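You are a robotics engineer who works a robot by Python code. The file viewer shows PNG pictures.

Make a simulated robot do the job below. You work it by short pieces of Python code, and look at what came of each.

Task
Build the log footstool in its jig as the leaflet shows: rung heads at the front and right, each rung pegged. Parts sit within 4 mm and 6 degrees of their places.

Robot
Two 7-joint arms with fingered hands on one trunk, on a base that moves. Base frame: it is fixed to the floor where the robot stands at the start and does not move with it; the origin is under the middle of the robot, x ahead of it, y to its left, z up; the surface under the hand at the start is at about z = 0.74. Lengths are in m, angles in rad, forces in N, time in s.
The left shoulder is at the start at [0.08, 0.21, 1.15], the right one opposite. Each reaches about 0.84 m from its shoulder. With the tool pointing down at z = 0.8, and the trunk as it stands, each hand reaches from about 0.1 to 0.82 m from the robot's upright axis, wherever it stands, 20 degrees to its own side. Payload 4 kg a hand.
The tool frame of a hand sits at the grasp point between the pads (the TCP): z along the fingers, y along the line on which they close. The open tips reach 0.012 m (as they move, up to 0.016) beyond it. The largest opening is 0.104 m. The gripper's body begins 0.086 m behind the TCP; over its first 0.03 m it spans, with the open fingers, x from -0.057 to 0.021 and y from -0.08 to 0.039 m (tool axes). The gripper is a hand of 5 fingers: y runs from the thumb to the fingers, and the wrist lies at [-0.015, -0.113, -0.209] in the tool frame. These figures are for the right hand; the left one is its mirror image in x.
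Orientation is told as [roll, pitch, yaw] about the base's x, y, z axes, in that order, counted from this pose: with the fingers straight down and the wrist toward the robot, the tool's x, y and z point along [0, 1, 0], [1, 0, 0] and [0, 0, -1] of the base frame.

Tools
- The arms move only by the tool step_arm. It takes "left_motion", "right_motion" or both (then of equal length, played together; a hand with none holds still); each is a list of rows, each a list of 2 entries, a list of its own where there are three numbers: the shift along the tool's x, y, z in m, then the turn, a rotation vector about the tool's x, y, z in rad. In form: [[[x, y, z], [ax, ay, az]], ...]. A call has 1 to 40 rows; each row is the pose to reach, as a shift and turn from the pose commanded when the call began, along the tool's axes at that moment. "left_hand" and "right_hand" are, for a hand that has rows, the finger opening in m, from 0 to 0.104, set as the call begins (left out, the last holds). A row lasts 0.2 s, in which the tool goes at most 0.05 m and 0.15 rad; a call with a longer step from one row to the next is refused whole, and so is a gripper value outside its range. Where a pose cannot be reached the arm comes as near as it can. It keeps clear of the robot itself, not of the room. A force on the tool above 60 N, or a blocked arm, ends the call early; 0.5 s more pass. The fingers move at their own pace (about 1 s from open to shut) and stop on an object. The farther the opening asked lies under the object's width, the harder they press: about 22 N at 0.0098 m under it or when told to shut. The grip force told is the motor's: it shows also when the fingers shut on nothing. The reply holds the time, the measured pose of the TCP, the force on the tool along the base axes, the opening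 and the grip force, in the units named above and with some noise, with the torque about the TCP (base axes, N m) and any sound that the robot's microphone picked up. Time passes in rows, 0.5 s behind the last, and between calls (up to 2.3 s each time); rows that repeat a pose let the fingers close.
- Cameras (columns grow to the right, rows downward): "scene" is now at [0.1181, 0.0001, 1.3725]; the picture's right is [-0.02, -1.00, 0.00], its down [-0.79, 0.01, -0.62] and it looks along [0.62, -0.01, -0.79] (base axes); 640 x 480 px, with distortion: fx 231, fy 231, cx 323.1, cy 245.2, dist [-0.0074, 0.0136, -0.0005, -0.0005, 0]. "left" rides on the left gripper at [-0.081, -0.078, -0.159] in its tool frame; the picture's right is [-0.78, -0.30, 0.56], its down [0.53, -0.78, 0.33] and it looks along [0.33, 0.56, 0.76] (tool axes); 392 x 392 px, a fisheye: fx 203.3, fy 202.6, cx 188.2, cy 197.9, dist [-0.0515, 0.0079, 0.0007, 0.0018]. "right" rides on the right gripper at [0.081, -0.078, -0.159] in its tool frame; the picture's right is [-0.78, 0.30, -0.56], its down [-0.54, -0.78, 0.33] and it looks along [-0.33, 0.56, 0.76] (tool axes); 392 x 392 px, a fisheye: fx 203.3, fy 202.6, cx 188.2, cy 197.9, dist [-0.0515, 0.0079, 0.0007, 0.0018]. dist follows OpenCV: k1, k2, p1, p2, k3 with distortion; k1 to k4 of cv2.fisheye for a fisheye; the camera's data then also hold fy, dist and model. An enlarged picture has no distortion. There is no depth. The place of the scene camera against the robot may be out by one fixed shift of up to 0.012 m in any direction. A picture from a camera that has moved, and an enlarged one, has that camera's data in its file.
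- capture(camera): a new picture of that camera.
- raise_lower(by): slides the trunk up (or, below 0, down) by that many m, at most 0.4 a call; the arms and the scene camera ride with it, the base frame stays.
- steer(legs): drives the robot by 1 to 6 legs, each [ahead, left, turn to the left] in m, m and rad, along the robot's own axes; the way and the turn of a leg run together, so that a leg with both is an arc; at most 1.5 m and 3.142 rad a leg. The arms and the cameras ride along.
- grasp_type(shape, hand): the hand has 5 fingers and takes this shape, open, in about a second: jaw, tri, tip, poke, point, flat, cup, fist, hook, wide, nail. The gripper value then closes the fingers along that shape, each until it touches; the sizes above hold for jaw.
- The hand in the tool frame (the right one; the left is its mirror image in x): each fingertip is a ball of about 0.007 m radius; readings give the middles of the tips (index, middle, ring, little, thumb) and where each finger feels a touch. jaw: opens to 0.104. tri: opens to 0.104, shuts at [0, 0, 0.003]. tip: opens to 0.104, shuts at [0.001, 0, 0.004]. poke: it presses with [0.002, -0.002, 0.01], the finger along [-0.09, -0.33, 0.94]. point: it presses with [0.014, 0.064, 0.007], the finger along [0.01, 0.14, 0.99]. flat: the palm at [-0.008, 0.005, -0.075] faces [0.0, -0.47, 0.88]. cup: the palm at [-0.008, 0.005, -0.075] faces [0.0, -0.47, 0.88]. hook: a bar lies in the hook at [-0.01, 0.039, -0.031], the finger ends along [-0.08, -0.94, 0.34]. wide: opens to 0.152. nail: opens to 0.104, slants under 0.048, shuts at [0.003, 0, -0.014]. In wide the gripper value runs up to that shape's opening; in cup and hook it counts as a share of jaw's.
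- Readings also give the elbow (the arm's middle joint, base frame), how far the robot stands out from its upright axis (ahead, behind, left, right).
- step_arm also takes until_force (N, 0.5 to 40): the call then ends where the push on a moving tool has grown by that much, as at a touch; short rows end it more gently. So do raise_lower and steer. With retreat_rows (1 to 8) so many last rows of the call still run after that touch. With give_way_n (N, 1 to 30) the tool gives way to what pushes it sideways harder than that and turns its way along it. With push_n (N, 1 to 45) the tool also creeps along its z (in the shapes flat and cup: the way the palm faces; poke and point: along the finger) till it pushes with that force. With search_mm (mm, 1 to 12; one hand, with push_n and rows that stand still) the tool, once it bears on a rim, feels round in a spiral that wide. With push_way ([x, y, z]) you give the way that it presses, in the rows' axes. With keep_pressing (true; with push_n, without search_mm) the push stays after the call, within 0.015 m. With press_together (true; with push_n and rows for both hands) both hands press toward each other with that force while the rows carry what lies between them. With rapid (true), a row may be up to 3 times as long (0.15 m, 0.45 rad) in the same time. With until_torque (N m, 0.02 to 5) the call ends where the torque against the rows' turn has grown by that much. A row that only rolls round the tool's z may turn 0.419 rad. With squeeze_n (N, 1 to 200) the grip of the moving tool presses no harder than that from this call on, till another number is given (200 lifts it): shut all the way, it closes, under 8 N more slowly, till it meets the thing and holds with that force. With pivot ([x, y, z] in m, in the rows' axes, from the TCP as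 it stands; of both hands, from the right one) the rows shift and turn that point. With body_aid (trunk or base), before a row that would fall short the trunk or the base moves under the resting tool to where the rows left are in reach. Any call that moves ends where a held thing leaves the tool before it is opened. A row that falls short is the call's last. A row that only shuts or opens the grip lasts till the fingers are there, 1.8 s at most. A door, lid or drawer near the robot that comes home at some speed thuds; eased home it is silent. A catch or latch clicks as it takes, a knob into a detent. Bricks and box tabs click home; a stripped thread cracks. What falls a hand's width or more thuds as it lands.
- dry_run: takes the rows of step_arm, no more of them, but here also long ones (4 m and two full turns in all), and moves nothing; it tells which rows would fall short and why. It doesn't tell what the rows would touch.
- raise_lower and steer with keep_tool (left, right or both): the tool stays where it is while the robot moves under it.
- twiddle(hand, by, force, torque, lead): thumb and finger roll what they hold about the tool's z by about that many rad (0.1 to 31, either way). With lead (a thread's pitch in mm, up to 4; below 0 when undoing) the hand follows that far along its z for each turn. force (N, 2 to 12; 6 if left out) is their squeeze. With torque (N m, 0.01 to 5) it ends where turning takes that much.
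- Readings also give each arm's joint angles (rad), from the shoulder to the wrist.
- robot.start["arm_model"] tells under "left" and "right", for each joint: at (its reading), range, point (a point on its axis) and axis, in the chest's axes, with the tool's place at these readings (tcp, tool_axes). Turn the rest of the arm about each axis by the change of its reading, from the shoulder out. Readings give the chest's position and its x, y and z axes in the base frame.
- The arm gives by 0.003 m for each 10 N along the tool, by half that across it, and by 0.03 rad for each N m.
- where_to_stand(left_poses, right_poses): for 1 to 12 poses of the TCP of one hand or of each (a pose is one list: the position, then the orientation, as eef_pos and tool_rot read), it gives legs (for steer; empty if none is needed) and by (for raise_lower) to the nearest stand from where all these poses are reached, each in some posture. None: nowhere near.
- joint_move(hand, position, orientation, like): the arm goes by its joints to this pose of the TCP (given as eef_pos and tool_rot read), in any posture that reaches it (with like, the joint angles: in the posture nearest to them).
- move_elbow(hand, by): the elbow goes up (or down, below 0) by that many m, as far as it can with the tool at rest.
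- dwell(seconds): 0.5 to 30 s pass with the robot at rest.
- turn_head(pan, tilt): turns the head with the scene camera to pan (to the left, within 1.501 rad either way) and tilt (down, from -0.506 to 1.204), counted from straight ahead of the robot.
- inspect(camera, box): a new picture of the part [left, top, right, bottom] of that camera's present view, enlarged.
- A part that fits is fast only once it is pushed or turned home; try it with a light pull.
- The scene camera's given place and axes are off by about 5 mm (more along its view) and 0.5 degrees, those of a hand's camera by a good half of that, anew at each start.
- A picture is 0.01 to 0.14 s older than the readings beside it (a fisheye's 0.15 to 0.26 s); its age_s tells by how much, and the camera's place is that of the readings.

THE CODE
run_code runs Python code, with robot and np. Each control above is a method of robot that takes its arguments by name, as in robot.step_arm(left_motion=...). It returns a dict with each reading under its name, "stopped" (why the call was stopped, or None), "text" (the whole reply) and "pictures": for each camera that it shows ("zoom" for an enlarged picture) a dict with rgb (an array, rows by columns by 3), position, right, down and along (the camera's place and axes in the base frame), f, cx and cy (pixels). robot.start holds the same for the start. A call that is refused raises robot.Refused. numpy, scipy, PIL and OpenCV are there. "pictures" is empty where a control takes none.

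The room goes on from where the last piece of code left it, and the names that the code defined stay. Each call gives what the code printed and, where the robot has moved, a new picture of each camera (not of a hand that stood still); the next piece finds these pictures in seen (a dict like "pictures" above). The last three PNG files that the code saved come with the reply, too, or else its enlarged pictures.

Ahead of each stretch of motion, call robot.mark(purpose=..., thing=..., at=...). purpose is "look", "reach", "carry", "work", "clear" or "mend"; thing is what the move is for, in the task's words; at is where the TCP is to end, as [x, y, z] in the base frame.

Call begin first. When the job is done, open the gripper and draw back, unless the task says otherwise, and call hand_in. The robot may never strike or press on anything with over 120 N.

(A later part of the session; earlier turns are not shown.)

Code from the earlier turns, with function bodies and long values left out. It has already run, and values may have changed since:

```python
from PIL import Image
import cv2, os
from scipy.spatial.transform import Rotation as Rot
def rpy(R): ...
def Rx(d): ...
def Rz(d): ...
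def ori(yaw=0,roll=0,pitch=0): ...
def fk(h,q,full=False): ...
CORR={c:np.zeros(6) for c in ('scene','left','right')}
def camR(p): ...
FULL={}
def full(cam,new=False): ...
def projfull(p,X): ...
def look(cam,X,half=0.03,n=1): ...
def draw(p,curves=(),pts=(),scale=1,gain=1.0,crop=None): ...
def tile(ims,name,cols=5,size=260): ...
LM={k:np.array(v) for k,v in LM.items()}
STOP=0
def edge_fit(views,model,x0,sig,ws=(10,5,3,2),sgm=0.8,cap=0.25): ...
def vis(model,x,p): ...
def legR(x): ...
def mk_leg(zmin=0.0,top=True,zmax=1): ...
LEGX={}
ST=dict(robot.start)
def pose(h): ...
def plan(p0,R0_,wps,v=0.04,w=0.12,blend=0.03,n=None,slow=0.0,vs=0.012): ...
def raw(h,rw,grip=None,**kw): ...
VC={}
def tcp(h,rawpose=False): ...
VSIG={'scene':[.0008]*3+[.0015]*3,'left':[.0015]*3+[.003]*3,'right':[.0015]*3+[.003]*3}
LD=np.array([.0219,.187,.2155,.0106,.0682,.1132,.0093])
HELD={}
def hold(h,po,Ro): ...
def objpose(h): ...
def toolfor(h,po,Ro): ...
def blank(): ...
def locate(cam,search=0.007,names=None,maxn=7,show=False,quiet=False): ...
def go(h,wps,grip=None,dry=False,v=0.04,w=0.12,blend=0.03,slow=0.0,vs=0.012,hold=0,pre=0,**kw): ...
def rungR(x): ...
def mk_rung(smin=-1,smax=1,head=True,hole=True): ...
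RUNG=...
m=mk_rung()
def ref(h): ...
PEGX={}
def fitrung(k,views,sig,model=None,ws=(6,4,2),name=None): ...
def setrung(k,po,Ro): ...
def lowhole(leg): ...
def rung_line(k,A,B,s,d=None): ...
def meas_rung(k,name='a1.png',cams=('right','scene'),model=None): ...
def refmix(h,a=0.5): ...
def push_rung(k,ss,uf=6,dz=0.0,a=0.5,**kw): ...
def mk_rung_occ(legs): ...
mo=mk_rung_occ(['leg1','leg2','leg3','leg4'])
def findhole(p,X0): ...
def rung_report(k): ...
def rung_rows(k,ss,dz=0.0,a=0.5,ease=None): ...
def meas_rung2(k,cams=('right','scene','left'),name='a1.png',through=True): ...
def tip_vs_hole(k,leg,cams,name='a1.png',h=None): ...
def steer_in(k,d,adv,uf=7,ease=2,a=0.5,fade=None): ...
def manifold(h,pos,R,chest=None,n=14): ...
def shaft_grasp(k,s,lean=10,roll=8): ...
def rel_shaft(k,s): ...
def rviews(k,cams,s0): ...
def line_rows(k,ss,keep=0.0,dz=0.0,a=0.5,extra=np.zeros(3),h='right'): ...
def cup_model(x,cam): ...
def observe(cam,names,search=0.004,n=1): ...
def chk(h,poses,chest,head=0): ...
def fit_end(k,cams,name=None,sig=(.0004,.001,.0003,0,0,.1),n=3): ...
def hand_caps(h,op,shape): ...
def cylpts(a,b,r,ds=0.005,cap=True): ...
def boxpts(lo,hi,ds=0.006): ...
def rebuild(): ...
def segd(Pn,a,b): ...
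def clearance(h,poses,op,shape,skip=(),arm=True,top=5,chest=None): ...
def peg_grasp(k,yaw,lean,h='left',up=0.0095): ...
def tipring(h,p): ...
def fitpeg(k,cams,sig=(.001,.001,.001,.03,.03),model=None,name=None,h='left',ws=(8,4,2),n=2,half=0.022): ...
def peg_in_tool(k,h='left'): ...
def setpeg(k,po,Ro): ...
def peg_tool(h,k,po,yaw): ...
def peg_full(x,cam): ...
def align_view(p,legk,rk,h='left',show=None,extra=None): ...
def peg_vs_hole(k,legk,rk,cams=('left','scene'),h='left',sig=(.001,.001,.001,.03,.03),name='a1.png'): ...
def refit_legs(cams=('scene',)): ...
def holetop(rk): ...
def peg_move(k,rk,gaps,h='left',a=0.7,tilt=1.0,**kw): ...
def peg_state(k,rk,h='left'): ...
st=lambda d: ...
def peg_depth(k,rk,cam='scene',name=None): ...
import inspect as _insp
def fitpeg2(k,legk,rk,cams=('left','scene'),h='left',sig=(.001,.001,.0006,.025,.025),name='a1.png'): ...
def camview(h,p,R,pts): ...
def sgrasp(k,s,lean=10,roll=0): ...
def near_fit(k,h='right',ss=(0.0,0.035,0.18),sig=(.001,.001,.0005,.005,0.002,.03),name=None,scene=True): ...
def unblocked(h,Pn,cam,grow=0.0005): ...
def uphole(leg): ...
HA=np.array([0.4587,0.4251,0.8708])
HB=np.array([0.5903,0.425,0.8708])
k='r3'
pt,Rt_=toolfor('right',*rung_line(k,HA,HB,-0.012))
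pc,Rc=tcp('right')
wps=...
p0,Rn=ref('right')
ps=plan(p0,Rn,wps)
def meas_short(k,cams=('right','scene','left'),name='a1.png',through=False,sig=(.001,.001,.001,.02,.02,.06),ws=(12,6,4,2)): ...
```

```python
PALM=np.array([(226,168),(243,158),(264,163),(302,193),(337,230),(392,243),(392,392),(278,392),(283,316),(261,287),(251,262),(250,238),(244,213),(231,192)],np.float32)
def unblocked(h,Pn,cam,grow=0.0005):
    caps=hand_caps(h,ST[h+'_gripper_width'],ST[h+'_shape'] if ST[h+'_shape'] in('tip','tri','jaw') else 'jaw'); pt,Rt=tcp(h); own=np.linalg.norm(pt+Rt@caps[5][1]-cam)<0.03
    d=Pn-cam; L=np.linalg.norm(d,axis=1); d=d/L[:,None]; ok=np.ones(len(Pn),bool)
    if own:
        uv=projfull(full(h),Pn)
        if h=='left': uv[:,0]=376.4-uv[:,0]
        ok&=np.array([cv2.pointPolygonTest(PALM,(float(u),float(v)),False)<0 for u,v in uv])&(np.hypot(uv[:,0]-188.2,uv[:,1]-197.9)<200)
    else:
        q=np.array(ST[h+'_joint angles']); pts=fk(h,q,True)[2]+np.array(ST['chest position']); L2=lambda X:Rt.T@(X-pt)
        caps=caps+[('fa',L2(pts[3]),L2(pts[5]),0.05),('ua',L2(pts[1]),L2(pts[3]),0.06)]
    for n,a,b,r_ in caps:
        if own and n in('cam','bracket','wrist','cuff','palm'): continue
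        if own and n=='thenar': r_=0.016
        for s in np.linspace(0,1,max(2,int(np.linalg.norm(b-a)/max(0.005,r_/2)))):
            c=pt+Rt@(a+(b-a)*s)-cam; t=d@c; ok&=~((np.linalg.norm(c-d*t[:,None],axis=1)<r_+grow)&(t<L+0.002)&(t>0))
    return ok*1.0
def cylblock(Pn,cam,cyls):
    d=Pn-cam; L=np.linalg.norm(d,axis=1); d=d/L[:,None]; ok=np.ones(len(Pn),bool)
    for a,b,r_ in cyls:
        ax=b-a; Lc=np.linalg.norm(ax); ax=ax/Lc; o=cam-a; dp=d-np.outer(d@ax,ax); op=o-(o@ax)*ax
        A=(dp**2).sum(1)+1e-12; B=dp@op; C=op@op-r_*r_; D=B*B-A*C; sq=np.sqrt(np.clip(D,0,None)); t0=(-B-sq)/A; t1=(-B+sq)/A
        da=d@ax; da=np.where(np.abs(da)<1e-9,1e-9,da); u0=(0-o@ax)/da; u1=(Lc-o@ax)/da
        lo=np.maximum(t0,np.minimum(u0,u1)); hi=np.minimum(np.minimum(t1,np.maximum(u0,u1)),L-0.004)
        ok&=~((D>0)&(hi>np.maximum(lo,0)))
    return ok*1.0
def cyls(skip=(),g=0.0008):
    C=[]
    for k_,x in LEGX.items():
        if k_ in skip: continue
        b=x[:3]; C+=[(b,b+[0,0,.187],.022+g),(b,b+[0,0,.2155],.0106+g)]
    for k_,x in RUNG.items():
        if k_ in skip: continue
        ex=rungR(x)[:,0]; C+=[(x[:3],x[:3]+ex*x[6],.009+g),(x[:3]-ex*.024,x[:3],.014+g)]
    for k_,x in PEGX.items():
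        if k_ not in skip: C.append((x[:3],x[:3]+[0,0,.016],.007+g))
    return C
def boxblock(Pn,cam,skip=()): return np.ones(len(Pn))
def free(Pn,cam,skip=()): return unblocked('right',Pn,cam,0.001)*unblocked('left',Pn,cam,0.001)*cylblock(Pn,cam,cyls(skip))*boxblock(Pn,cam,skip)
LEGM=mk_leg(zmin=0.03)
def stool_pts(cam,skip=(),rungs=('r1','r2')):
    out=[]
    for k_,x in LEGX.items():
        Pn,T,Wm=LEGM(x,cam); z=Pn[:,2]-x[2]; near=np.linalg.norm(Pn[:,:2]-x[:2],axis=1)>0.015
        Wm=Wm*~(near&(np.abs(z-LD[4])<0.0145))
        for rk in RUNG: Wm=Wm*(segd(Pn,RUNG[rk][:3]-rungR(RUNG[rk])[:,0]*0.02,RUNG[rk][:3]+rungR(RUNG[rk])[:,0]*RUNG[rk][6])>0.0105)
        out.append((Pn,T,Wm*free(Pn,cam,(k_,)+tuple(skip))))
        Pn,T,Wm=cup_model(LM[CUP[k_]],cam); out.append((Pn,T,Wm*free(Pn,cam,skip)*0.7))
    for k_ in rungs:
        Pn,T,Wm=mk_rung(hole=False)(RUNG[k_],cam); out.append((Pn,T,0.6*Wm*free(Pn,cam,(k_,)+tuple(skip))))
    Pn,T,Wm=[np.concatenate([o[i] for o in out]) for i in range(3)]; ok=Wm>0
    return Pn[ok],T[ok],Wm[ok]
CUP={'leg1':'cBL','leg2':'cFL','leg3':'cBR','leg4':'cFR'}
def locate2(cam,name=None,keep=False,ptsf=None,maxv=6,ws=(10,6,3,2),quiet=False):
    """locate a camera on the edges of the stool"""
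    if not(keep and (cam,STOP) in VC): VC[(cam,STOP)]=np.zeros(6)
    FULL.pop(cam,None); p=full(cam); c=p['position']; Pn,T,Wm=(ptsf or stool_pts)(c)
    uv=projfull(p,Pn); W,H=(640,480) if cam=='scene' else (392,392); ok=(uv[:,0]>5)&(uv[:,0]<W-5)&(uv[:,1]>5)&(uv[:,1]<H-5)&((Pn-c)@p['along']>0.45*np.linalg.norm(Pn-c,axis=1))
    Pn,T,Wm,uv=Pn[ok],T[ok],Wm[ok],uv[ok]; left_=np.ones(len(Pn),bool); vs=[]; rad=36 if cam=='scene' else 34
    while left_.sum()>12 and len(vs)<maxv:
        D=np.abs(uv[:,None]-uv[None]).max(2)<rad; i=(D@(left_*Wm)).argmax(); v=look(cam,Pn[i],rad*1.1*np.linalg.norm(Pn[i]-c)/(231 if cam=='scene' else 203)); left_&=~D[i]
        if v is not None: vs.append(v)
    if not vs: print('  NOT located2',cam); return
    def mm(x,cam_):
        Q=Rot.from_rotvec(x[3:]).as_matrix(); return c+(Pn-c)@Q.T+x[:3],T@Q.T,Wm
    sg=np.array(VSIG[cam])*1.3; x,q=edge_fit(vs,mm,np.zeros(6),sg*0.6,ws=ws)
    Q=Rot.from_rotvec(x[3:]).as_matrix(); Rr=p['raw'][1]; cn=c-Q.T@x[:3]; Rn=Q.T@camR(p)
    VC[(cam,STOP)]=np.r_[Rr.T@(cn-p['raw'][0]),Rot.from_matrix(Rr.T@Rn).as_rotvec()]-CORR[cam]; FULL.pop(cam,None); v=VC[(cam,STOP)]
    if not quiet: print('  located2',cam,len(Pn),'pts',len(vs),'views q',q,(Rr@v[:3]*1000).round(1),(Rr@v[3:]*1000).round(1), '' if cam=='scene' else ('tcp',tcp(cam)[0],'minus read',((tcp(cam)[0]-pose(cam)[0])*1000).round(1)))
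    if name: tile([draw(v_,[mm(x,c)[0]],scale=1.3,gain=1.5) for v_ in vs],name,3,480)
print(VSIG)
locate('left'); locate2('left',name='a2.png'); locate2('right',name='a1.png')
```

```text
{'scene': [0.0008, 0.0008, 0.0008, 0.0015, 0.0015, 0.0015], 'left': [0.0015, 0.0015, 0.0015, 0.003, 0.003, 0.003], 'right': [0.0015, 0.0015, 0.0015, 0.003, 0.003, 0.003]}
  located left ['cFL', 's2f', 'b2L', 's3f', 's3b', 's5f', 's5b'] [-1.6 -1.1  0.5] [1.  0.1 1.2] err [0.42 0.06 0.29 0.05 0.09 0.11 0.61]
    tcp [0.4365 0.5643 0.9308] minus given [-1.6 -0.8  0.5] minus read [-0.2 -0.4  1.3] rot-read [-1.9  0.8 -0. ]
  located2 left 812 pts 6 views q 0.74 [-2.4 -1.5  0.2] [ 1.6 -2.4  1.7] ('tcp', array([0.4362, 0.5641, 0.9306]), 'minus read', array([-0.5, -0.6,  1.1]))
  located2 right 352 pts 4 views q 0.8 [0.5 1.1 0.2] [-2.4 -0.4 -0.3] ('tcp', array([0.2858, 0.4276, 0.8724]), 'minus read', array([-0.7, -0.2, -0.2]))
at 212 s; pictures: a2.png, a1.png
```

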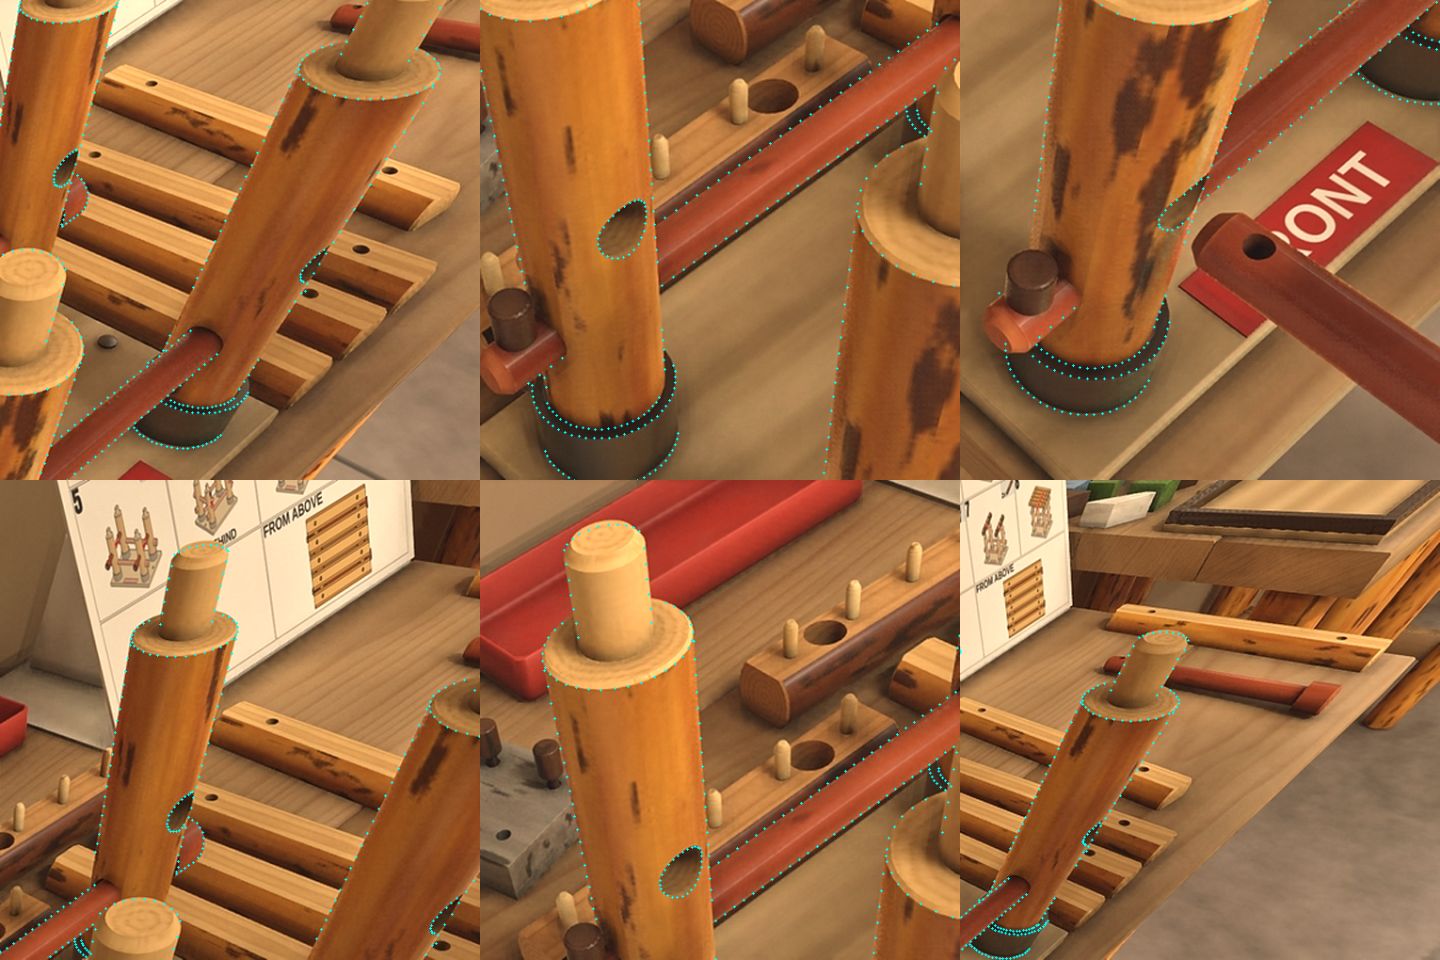

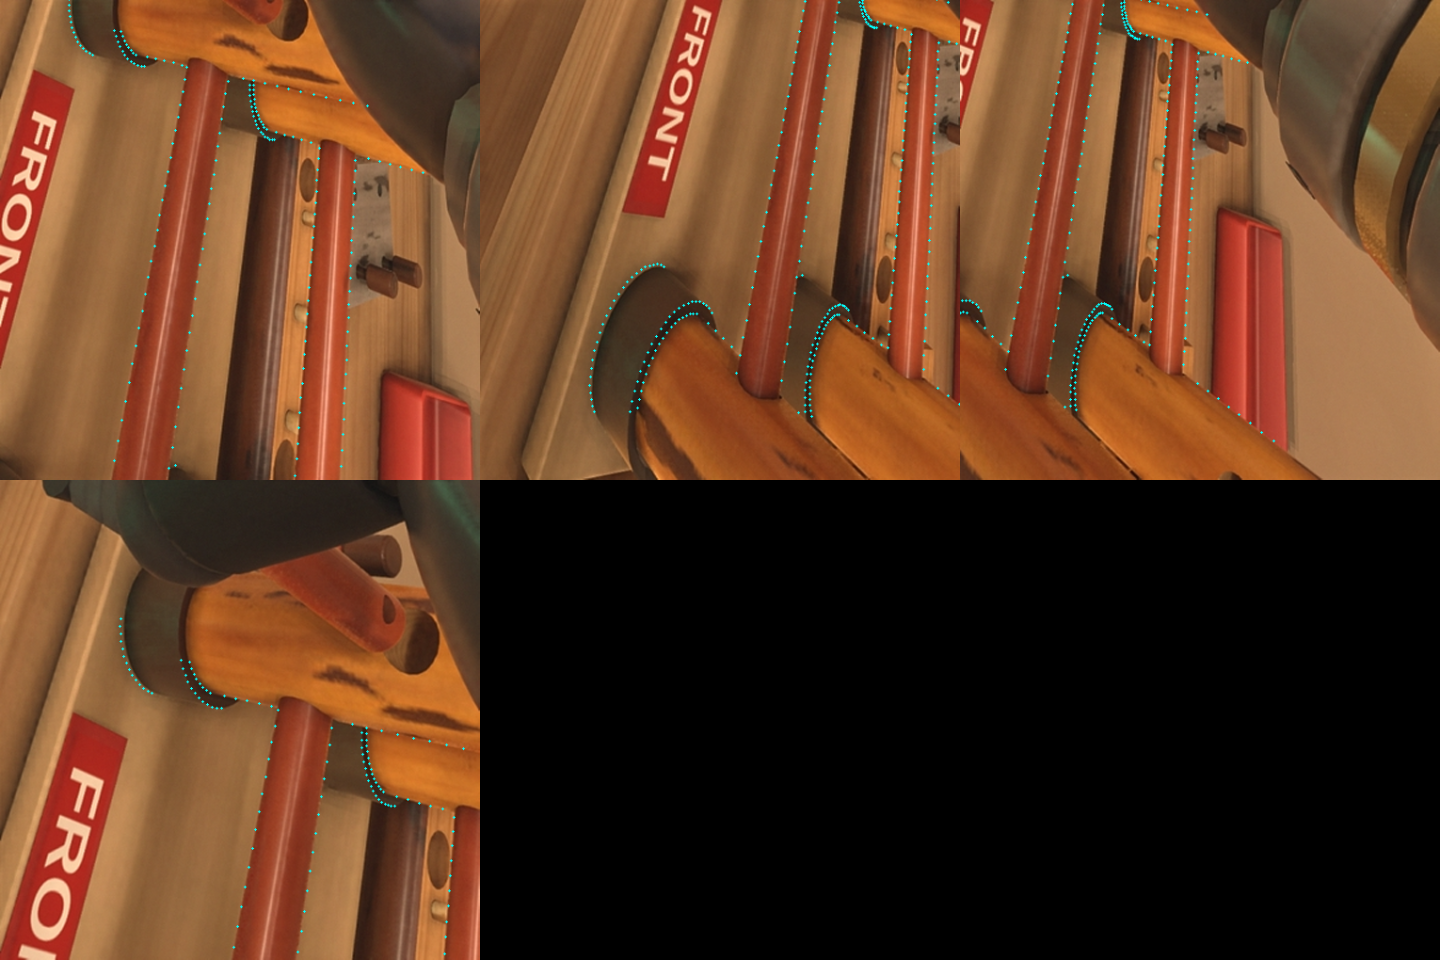

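```python
THUMB=np.array([(246,208),(222,219),(203,238),(195,256),(197,272),(210,280),(236,276),(254,263),(250,238)],np.float32)
_src=_insp.getsource(unblocked).replace("ok&=np.array([cv2.pointPolygonTest(PALM,(float(u),float(v)),False)<0 for u,v in uv])","ok&=np.array([cv2.pointPolygonTest(PALM,(float(u),float(v)),False)<0 and (cv2.pointPolygonTest(THUMB2,(float(u),float(v)),False)<0) for u,v in uv])").replace("('cam','bracket','wrist','cuff','palm')","('cam','bracket','wrist','cuff','palm','thenar')")
THUMB2=np.array([(246,208),(222,219),(203,238),(194,254),(196,270),(208,278),(228,272),(252,261),(250,238)],np.float32)
exec(_src)
p=full('right'); im=cv2.resize(np.clip(p['rgb']*1.6,0,255).astype(np.uint8),None,fx=3,fy=3,interpolation=cv2.INTER_CUBIC)
g=np.array([(a,b,1.0) for a in np.arange(-1,1.2,0.025) for b in np.arange(-0.7,1.3,0.025)]); Pn=p['position']+0.45*(g/np.linalg.norm(g,axis=1)[:,None])@camR(p).T
ok=unblocked('right',Pn,p['position'])
for (u,v),o in zip(projfull(p,Pn),ok):
    if not o: cv2.circle(im,(int(u*3+1),int(v*3+1)),1,(0,255,255),-1)
Image.fromarray(im).save('a2.png')
def meas_short(k,cams=('right','scene','left'),name='a1.png',through=False,sig=(.001,.001,.001,.02,.02,.06),ws=(12,6,4,2),loc=True):
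    if loc:
        for c_ in cams: locate(c_,quiet=True) if c_=='scene' else locate2(c_)
    po,Ro=objpose('right')
    if through:
        ex=HA-po if (HA-po)@Ro[:,0]>0.05 else HB-po; ex=ex/np.linalg.norm(ex)
        RUNG[k][:3]=po; RUNG[k][3:5]=[np.arctan2(ex[1],ex[0]),-np.arcsin(ex[2])]; RUNG[k][5]=Rot.from_matrix(Ro).as_euler('ZYX')[2]
    elif through is not None: setrung(k,po,Ro)
    x=RUNG[k]; ex=rungR(x)[:,0]; vs=[]
    for c_ in cams: vs+=[look(c_,x[:3]+ex*0.012,0.04,n=2),look(c_,x[:3]+ex*0.165,0.035,n=2)]
    vs=[v for v in vs if v is not None]; cache={}
    def mm(y,cam):
        Pn,T,Wm=m(y,cam); key=tuple(cam.round(4))
        if key not in cache: cache[key]=free(Pn,cam,(k,))
        return Pn,T,Wm*cache[key]
    x=fitrung(k,vs,list(sig),model=mm,ws=ws)
    if name: tile([draw(p,[vis(mm,x,p)],scale=1.5,gain=1.4) for p in vs],name,3,480)
    rung_report(k); return x
x=meas_short(k,loc=False,through=None,ws=(6,4,2))
```

```text
r3 shoulder [0.2305 0.4276 0.8698] yaw,pitch,roll [-0.56  0.95 -3.79] hole [0.4154 0.4258 0.8667] q 0.71
tip past face mm -11.5 tip off [ 0.   0.6 -4.2] shoulder off [ 0.   2.4 -1. ] at first hole [ 0.   0.3 -4.8] tracking (array([-0.4,  2.1,  0.7]), array([ 0.1,  1.9, -0.2]))
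at 212 s; pictures: scene, a2.png, a1.png
```

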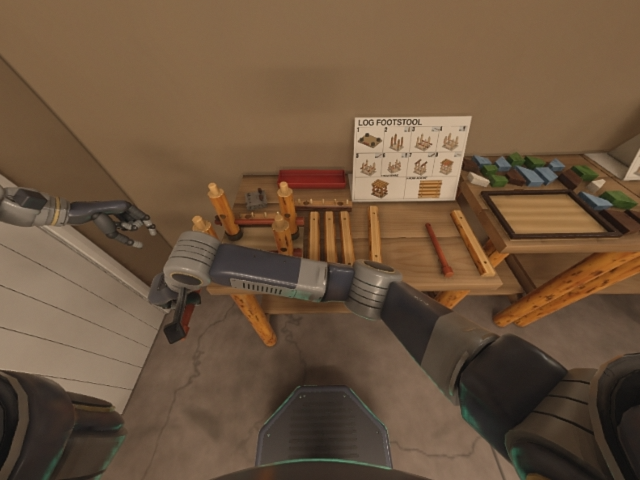

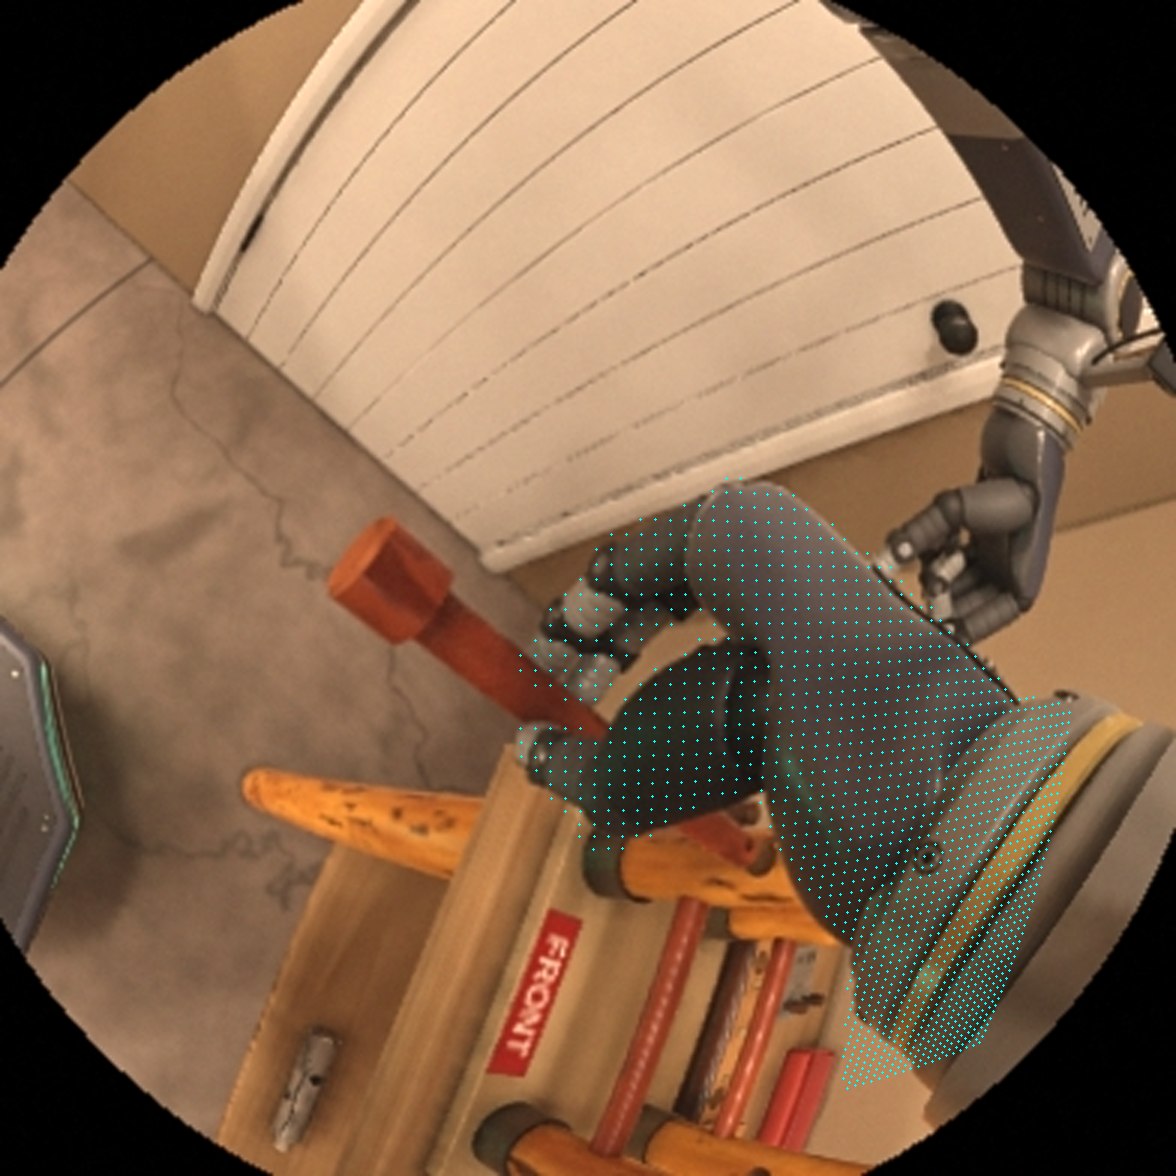

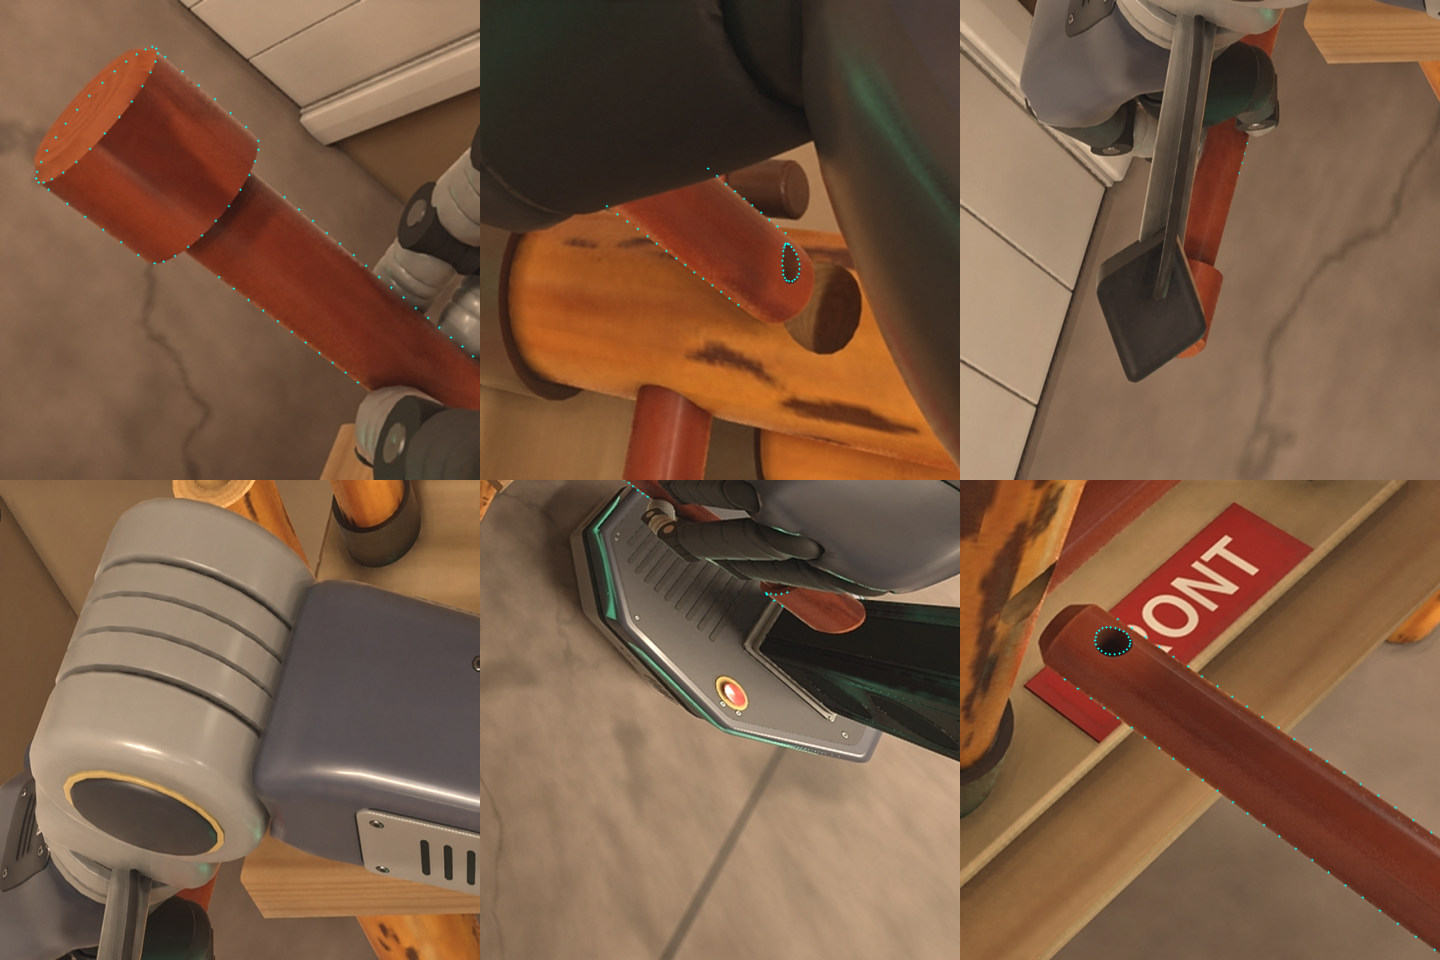

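```python
hold('right',RUNG[k][:3],rungR(RUNG[k]))
robot.mark(purpose='work',thing='first short rung through the left legs',at=[0.383,0.426,0.873])
raw('right',line_rows(k,[-0.009,-0.005,-0.002,-0.002,-0.002],a=0.7),until_force=6)
x=meas_short(k,ws=(8,4,2))
```

```text
t 213.9 stopped: None
right tcp [0.2951 0.4234 0.8757] [-11.9  -3.2  91.2] read [0.2955, 0.4246, 0.8753] F [-0.3, -0.2, -0.3] M [0.02, 0.01, 0.0] w 0.0125 gf 22.0 
   q [-0.471, 0.998, -0.997, 1.283, 0.73, -1.134, -0.18] el [0.2546, 0.0122, 0.9804] chest [-0.0508, 0.1294, 1.1513]
  > right_touch: [[0.0073, 0.0077, 0.003], [-0.0096, 0.0079, 0.0041], -, -, [-0.0006, -0.0095, 0.0021]]
  > right joints allow a turn about the tool's z of: [2.443, -1.396]
  located2 right 393 pts 5 views q 0.76 [ 0.7  2.7 -1. ] [-1.3 -1.2 -2.5] ('tcp', array([0.2961, 0.4257, 0.8747]), 'minus read', array([ 0.6,  1.1, -0.6]))
  located2 left 811 pts 6 views q 0.76 [-2.1 -1.8  0.2] [ 1.7 -2.2  1.4] ('tcp', array([0.4364, 0.5638, 0.9306]), 'minus read', array([-1.4, -2.4,  1.5]))
r3 shoulder [0.2406 0.4251 0.8719] yaw,pitch,roll [-0.04  0.2  -0.08] hole [0.4256 0.4249 0.8712] q 0.7
tip past face mm -1.3 tip off [-0.  -0.2  0.4] shoulder off [-0.  -0.2  1.1] at first hole [-0.  -0.2  0.3] tracking (array([-0.6, -0.4,  1.2]), array([ 0.2,  1.6, -2.5]))
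at 214 s; pictures: scene, right, a1.png
```

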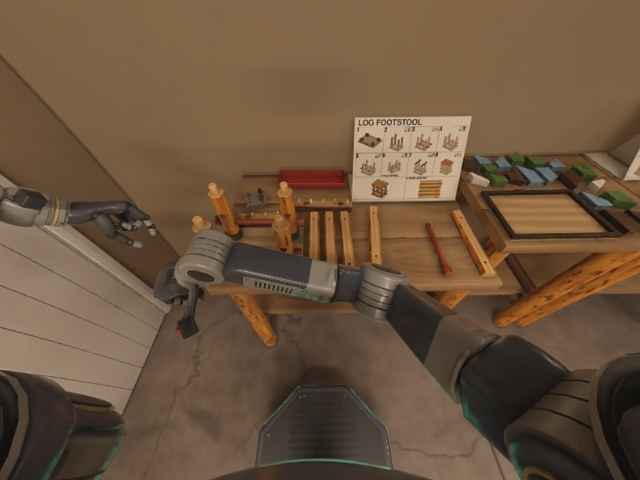

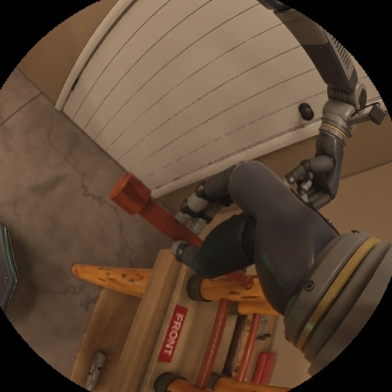

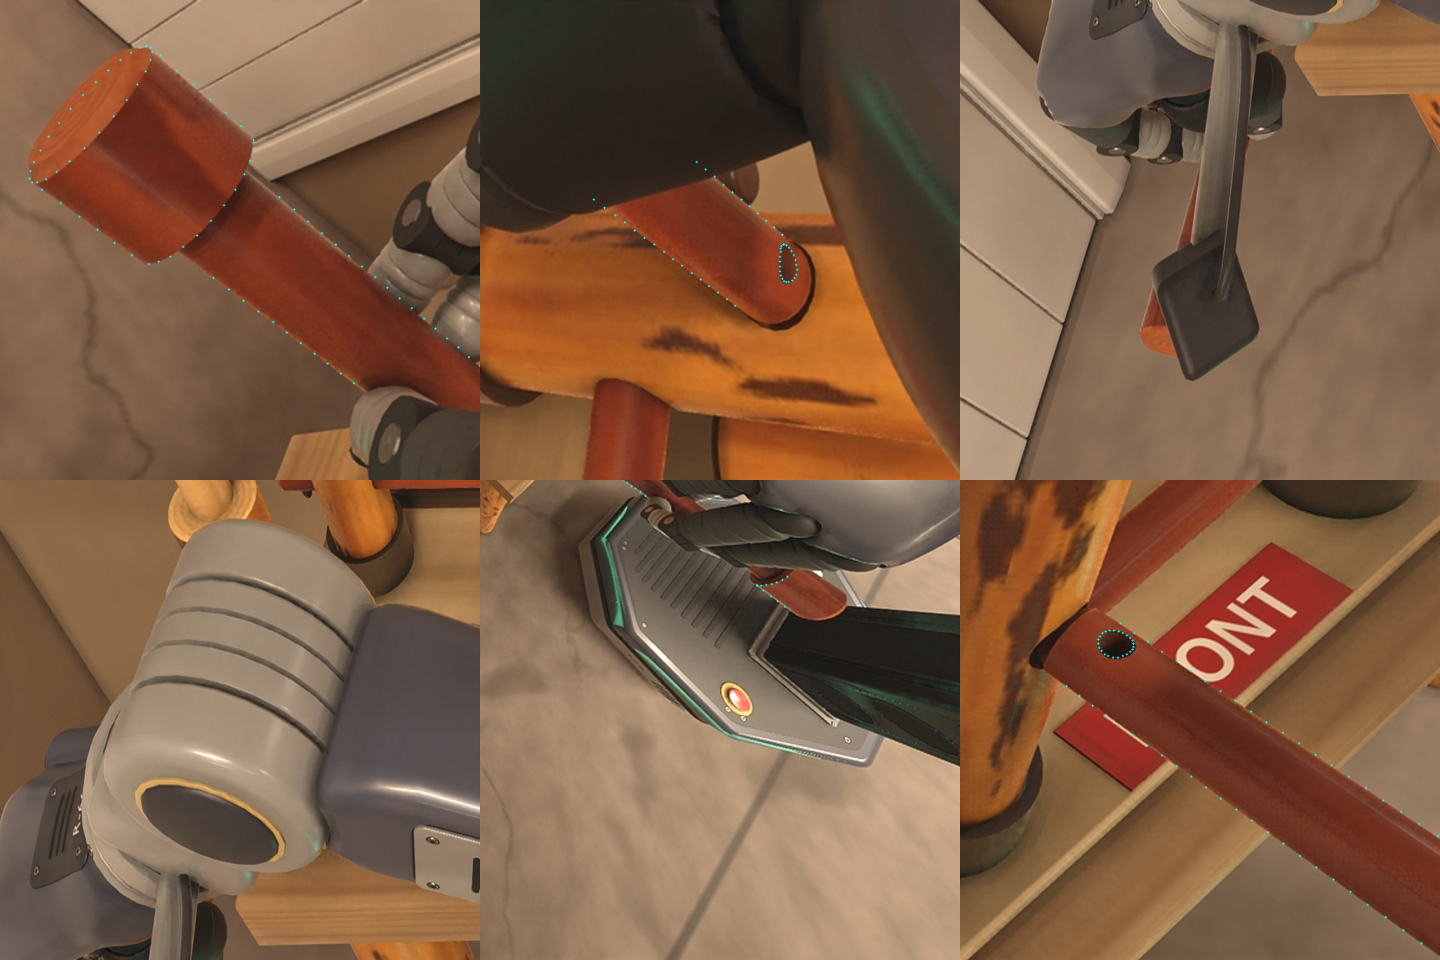

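```python
hold('right',RUNG[k][:3],rungR(RUNG[k])); rebuild()
for s in (0.08,0.085,0.09): clearance('right',[toolfor('right',*rung_line(k,HA,HB,s))],0.04,'tri',skip=(k,),top=3)
raw('right',line_rows(k,list(np.arange(0.003,0.0831,0.005))+[0.083],a=0.6),until_force=7)
x=meas_short(k,ws=(8,4,2))
```

```text
clear: [('leg2', 20, 'curl3', 0), ('pBL', 63, 'tip1', 0), ('r2', 71, 'tip1', 0)] of 1 ('q', array([-0.47,  1.09, -0.94,  1.  ,  0.9 , -1.04, -0.44]), 'el', array([0.27, 0.02, 1.  ]))
clear: [('leg2', 15, 'curl3', 0), ('pBL', 58, 'tip1', 0), ('r2', 67, 'tip1', 0)] of 1 ('q', array([-0.47,  1.1 , -0.93,  0.98,  0.91, -1.04, -0.45]), 'el', array([0.27, 0.02, 1.  ]))
clear: [('leg2', 10, 'curl3', 0), ('pBL', 53, 'tip1', 0), ('r2', 63, 'tip1', 0)] of 1 ('q', array([-0.47,  1.1 , -0.93,  0.96,  0.92, -1.03, -0.47]), 'el', array([0.27, 0.02, 1.01]))
t 217.7 stopped: None
right tcp [0.3799 0.4253 0.8744] [-11.9  -3.1  91.1] read [0.3803, 0.4257, 0.8729] F [0.0, -1.3, -0.4] M [0.01, 0.01, 0.01] w 0.012 gf 21.7 
   q [-0.469, 1.087, -0.911, 1.002, 0.885, -1.056, -0.452] el [0.2646, 0.0221, 1.0002] chest [-0.0506, 0.1294, 1.1514]
  > right_touch: [[0.0081, 0.0076, 0.0035], [-0.0094, 0.0089, 0.0038], -, -, [-0.0015, -0.01, 0.0029]]
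  > right joints allow a turn about the tool's z of: [2.094, -0.873]
  located2 right 445 pts 5 views q 0.69 [-1.6 -0.1 -0.6] [-0.2  0.6 -1.2] ('tcp', array([0.3784, 0.425 , 0.8738]), 'minus read', array([-1.9, -0.7,  0.9]))
  located2 left 647 pts 6 views q 0.79 [-2.5 -2.   0.2] [ 1.9 -2.7  2.2] ('tcp', array([0.4361, 0.5638, 0.9306]), 'minus read', array([-1.7, -2.4,  1.5]))
r3 shoulder [0.3234 0.4233 0.8695] yaw,pitch,roll [ 1.02 -0.37 -2.64] hole [0.5083 0.4266 0.8707] q 0.73
tip past face mm 81.4 tip off [ 0.   1.7 -0. ] shoulder off [-0.  -1.9 -1.3] at first hole [ 0.   0.6 -0.4] tracking (array([ 0.3,  0.8, -1.1]), array([-1.2,  3.8, -0.9]))
at 218 s; pictures: scene, right, a1.png
```

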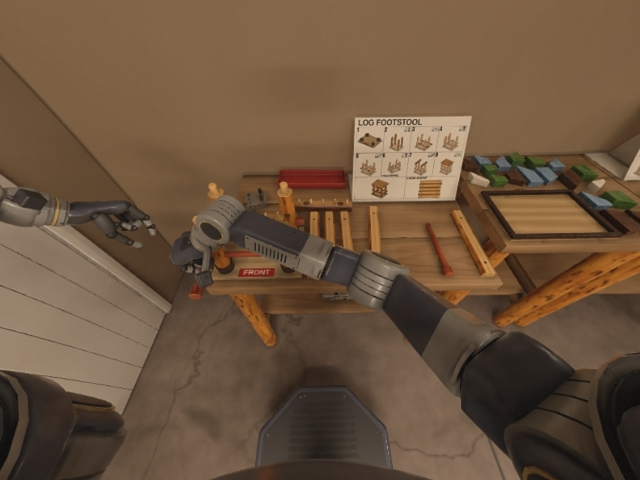

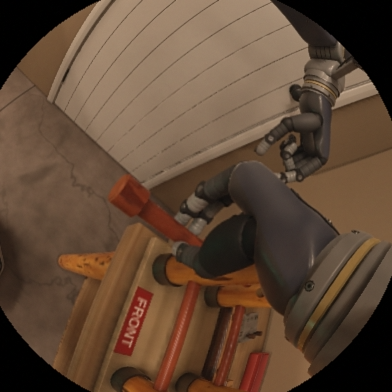

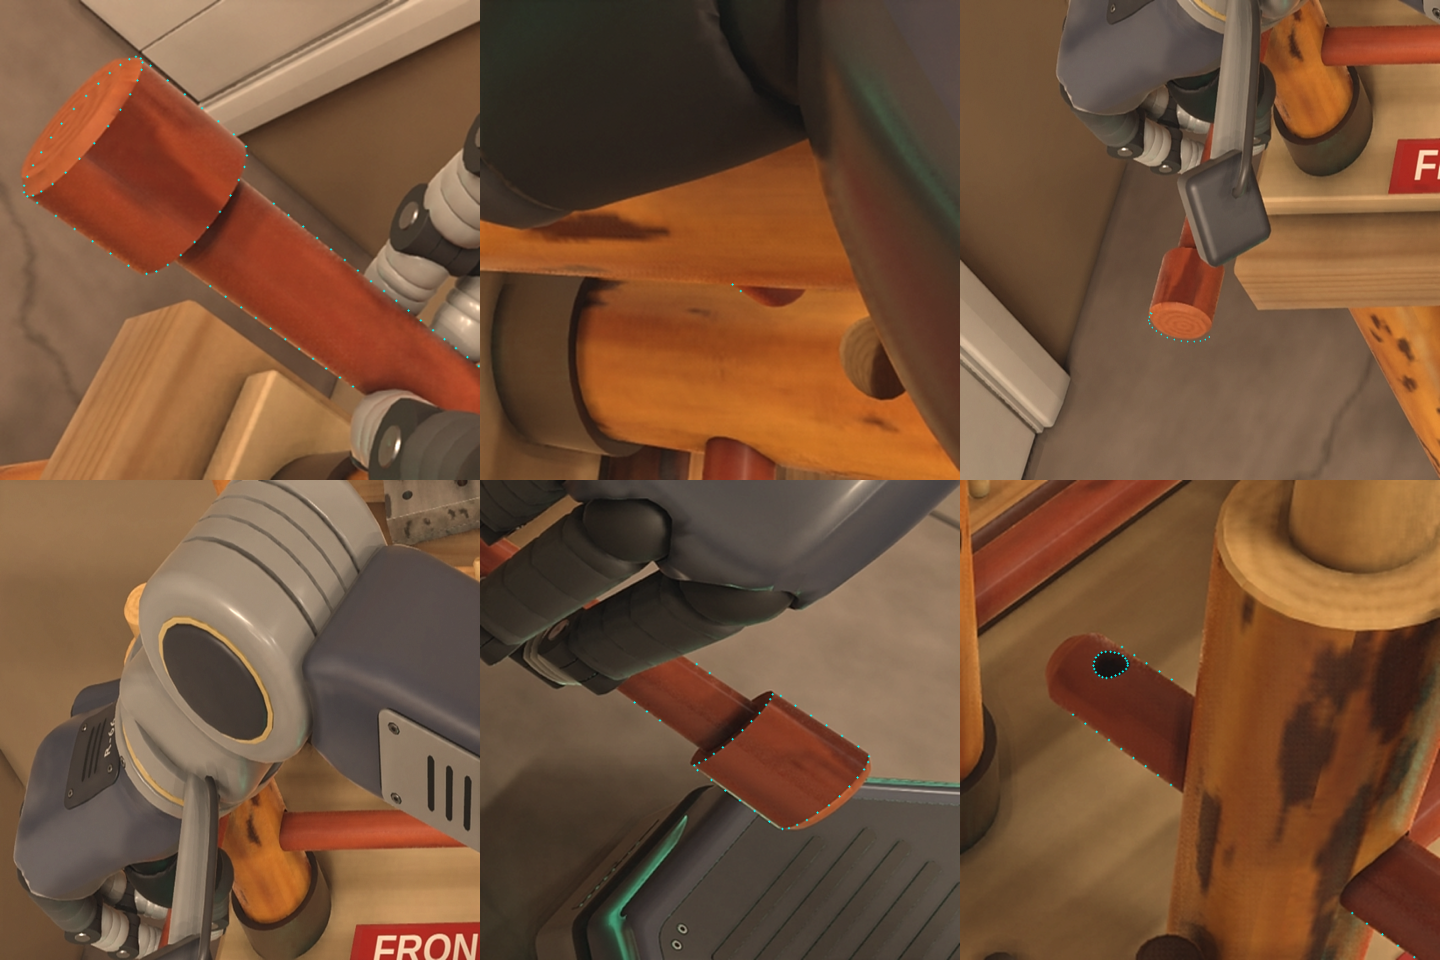

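```python
def hgrasp(po,Ro,lean,roll=0,s=-0.012):
    yaw=np.degrees(np.arctan2(Ro[1,0],Ro[0,0])); R=Rz(yaw)@Rx(roll)@ori(90,-lean); return po+Ro@[s,0,0]-R@[0,-0.0006,0.0035],R
po,Ro=rung_line(k,HA,HB,RUNG[k][6])
for L in (25,30,35,40,45):
    print(L,end=' '); clearance('right',[hgrasp(po,Ro,L)],0.022,'tri',skip=(k,),top=4); print('   open',end=' '); clearance('right',[hgrasp(po,Ro,L)],0.042,'tri',skip=(k,),top=3,arm=False)
blank()
```

```text
25 clear: [('leg2', -7, 'curl3', 0), ('pBL', 26, 'tip1', 0), ('r2', 39, 'tip1', 0), ('leg4', 94, 'forearm', 0)] of 1 ('q', array([-0.49,  1.12, -0.99,  0.95,  0.71, -0.98, -0.43]), 'el', array([0.27, 0.03, 1.01]))
   open clear: [('leg2', -7, 'curl3', 0), ('pBL', 24, 'tip1', 0), ('r2', 39, 'tip1', 0)] of 1 
30 clear: [('leg2', -6, 'curl3', 0), ('pBL', 26, 'tip1', 0), ('r2', 40, 'tip1', 0), ('leg4', 101, 'forearm', 0)] of 1 ('q', array([-0.48,  1.1 , -1.03,  1.01,  0.6 , -0.95, -0.37]), 'el', array([0.27, 0.02, 1.01]))
   open clear: [('leg2', -6, 'curl3', 0), ('pBL', 24, 'tip1', 0), ('r2', 40, 'tip1', 0)] of 1 
35 clear: [('leg2', -3, 'curl3', 0), ('pBL', 27, 'tip1', 0), ('r2', 41, 'tip1', 0), ('leg4', 109, 'forearm', 0)] of 1 ('q', array([-0.47,  1.08, -1.07,  1.06,  0.49, -0.94, -0.32]), 'el', array([0.27, 0.02, 1.  ]))
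   open clear: [('leg2', -3, 'curl3', 0), ('pBL', 25, 'tip1', 0), ('r2', 41, 'thumbtip', 0)] of 1 
40 clear: [('leg2', 2, 'curl3', 0), ('pBL', 28, 'tip1', 0), ('r2', 40, 'tip0', 0), ('table', 116, 'tip0', 0)] of 1 ('q', array([-0.47,  1.05, -1.11,  1.1 ,  0.37, -0.92, -0.26]), 'el', array([0.26, 0.02, 1.  ]))
   open clear: [('leg2', 2, 'curl3', 0), ('pBL', 26, 'tip1', 0), ('r2', 40, 'tip0', 0)] of 1 
45 clear: [('leg2', 4, 'tip1', 0), ('pBL', 29, 'tip1', 0), ('r2', 40, 'tip0', 0), ('table', 116, 'tip0', 0)] of 1 ('q', array([-0.47,  1.03, -1.15,  1.12,  0.25, -0.91, -0.2 ]), 'el', array([0.26, 0.02, 0.99]))
   open clear: [('leg2', 8, 'curl3', 0), ('pBL', 27, 'tip1', 0), ('r2', 40, 'tip0', 0)] of 1
at 218 s; pictures: a1.png
```

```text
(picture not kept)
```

```python
x=RUNG[k]; po=x[:3].copy(); po[1]=0.4245; po[2]=0.8685
ph,Rh=hgrasp(po,Rz(0.3),45,0,-0.013); rebuild(); p0,Rn=ref('right')
ps=plan(p0,Rn,[(ph,Rh)]); clearance('right',ps,0.046,'tri',top=3)
robot.mark(purpose='reach',thing='head of the first short rung',at=list(map(float,ph)))
go('right',[(ph,Rh)],grip=0.046,pre=2,hold=2)
for c_ in ('right','left'): locate2(c_)
locate('scene',quiet=True)
RUNG[k][:3]=po; RUNG[k][3:5]=[0.005,-0.015]
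x=meas_short(k,through=None,loc=False,ws=(10,6,4,2)); d=rel_shaft(k,-0.013)
```

```text
clear: [('r3', 6, 'thumbtip', 7), ('leg2', 24, 'curl3', 0), ('pBL', 66, 'tip1', 0)] of 8 ('q', array([-0.54,  0.94, -1.23,  1.39,  0.08, -1.17,  0.02]), 'el', array([0.24, 0.02, 0.97]))
t 221.3 stopped: None
right tcp [0.3076 0.4247 0.8714] [-44.8   0.3  90.3] read [0.3087, 0.4262, 0.8701] F [-0.2, 0.8, 0.9] M [0.0, -0.02, -0.04] w 0.0466 gf 0.1 
   q [-0.541, 0.951, -1.237, 1.386, 0.08, -1.169, 0.021] el [0.2431, 0.0244, 0.9701] chest [-0.051, 0.1294, 1.1515]
  > right joints allow a turn about the tool's z of: [2.094, -1.92]
  located2 right 618 pts 5 views q 0.63 [ 1.5  1.2 -0.7] [ 0.2 -1.2 -1.8] ('tcp', array([0.3093, 0.4256, 0.8709]), 'minus read', array([ 0.6, -0.6,  0.8]))
  located2 left 786 pts 6 views q 0.75 [-2.4 -2.   0.2] [ 1.9 -2.5  2. ] ('tcp', array([0.4362, 0.5638, 0.9306]), 'minus read', array([-1.7, -2.4,  1.5]))
r3 shoulder [0.3246 0.4237 0.8653] yaw,pitch,roll [ 0.75 -2.41  0.02] hole [0.5094 0.4262 0.8731] q 0.72
tip past face mm 82.5 tip off [0.  1.2 2.7] shoulder off [-0.  -1.5 -5.5] at first hole [0.  0.4 0.1] tracking (array([-1.1,  0.3,  0.2]), array([-3.9,  3.8, -0.5]))
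tips (along,left,up) mm [[-5.4, 33.1, -2.9], [7.2, 31.9, 9.8], [-0.6, -29.3, 4.3]]
at 221 s; pictures: scene, right, a1.png
```

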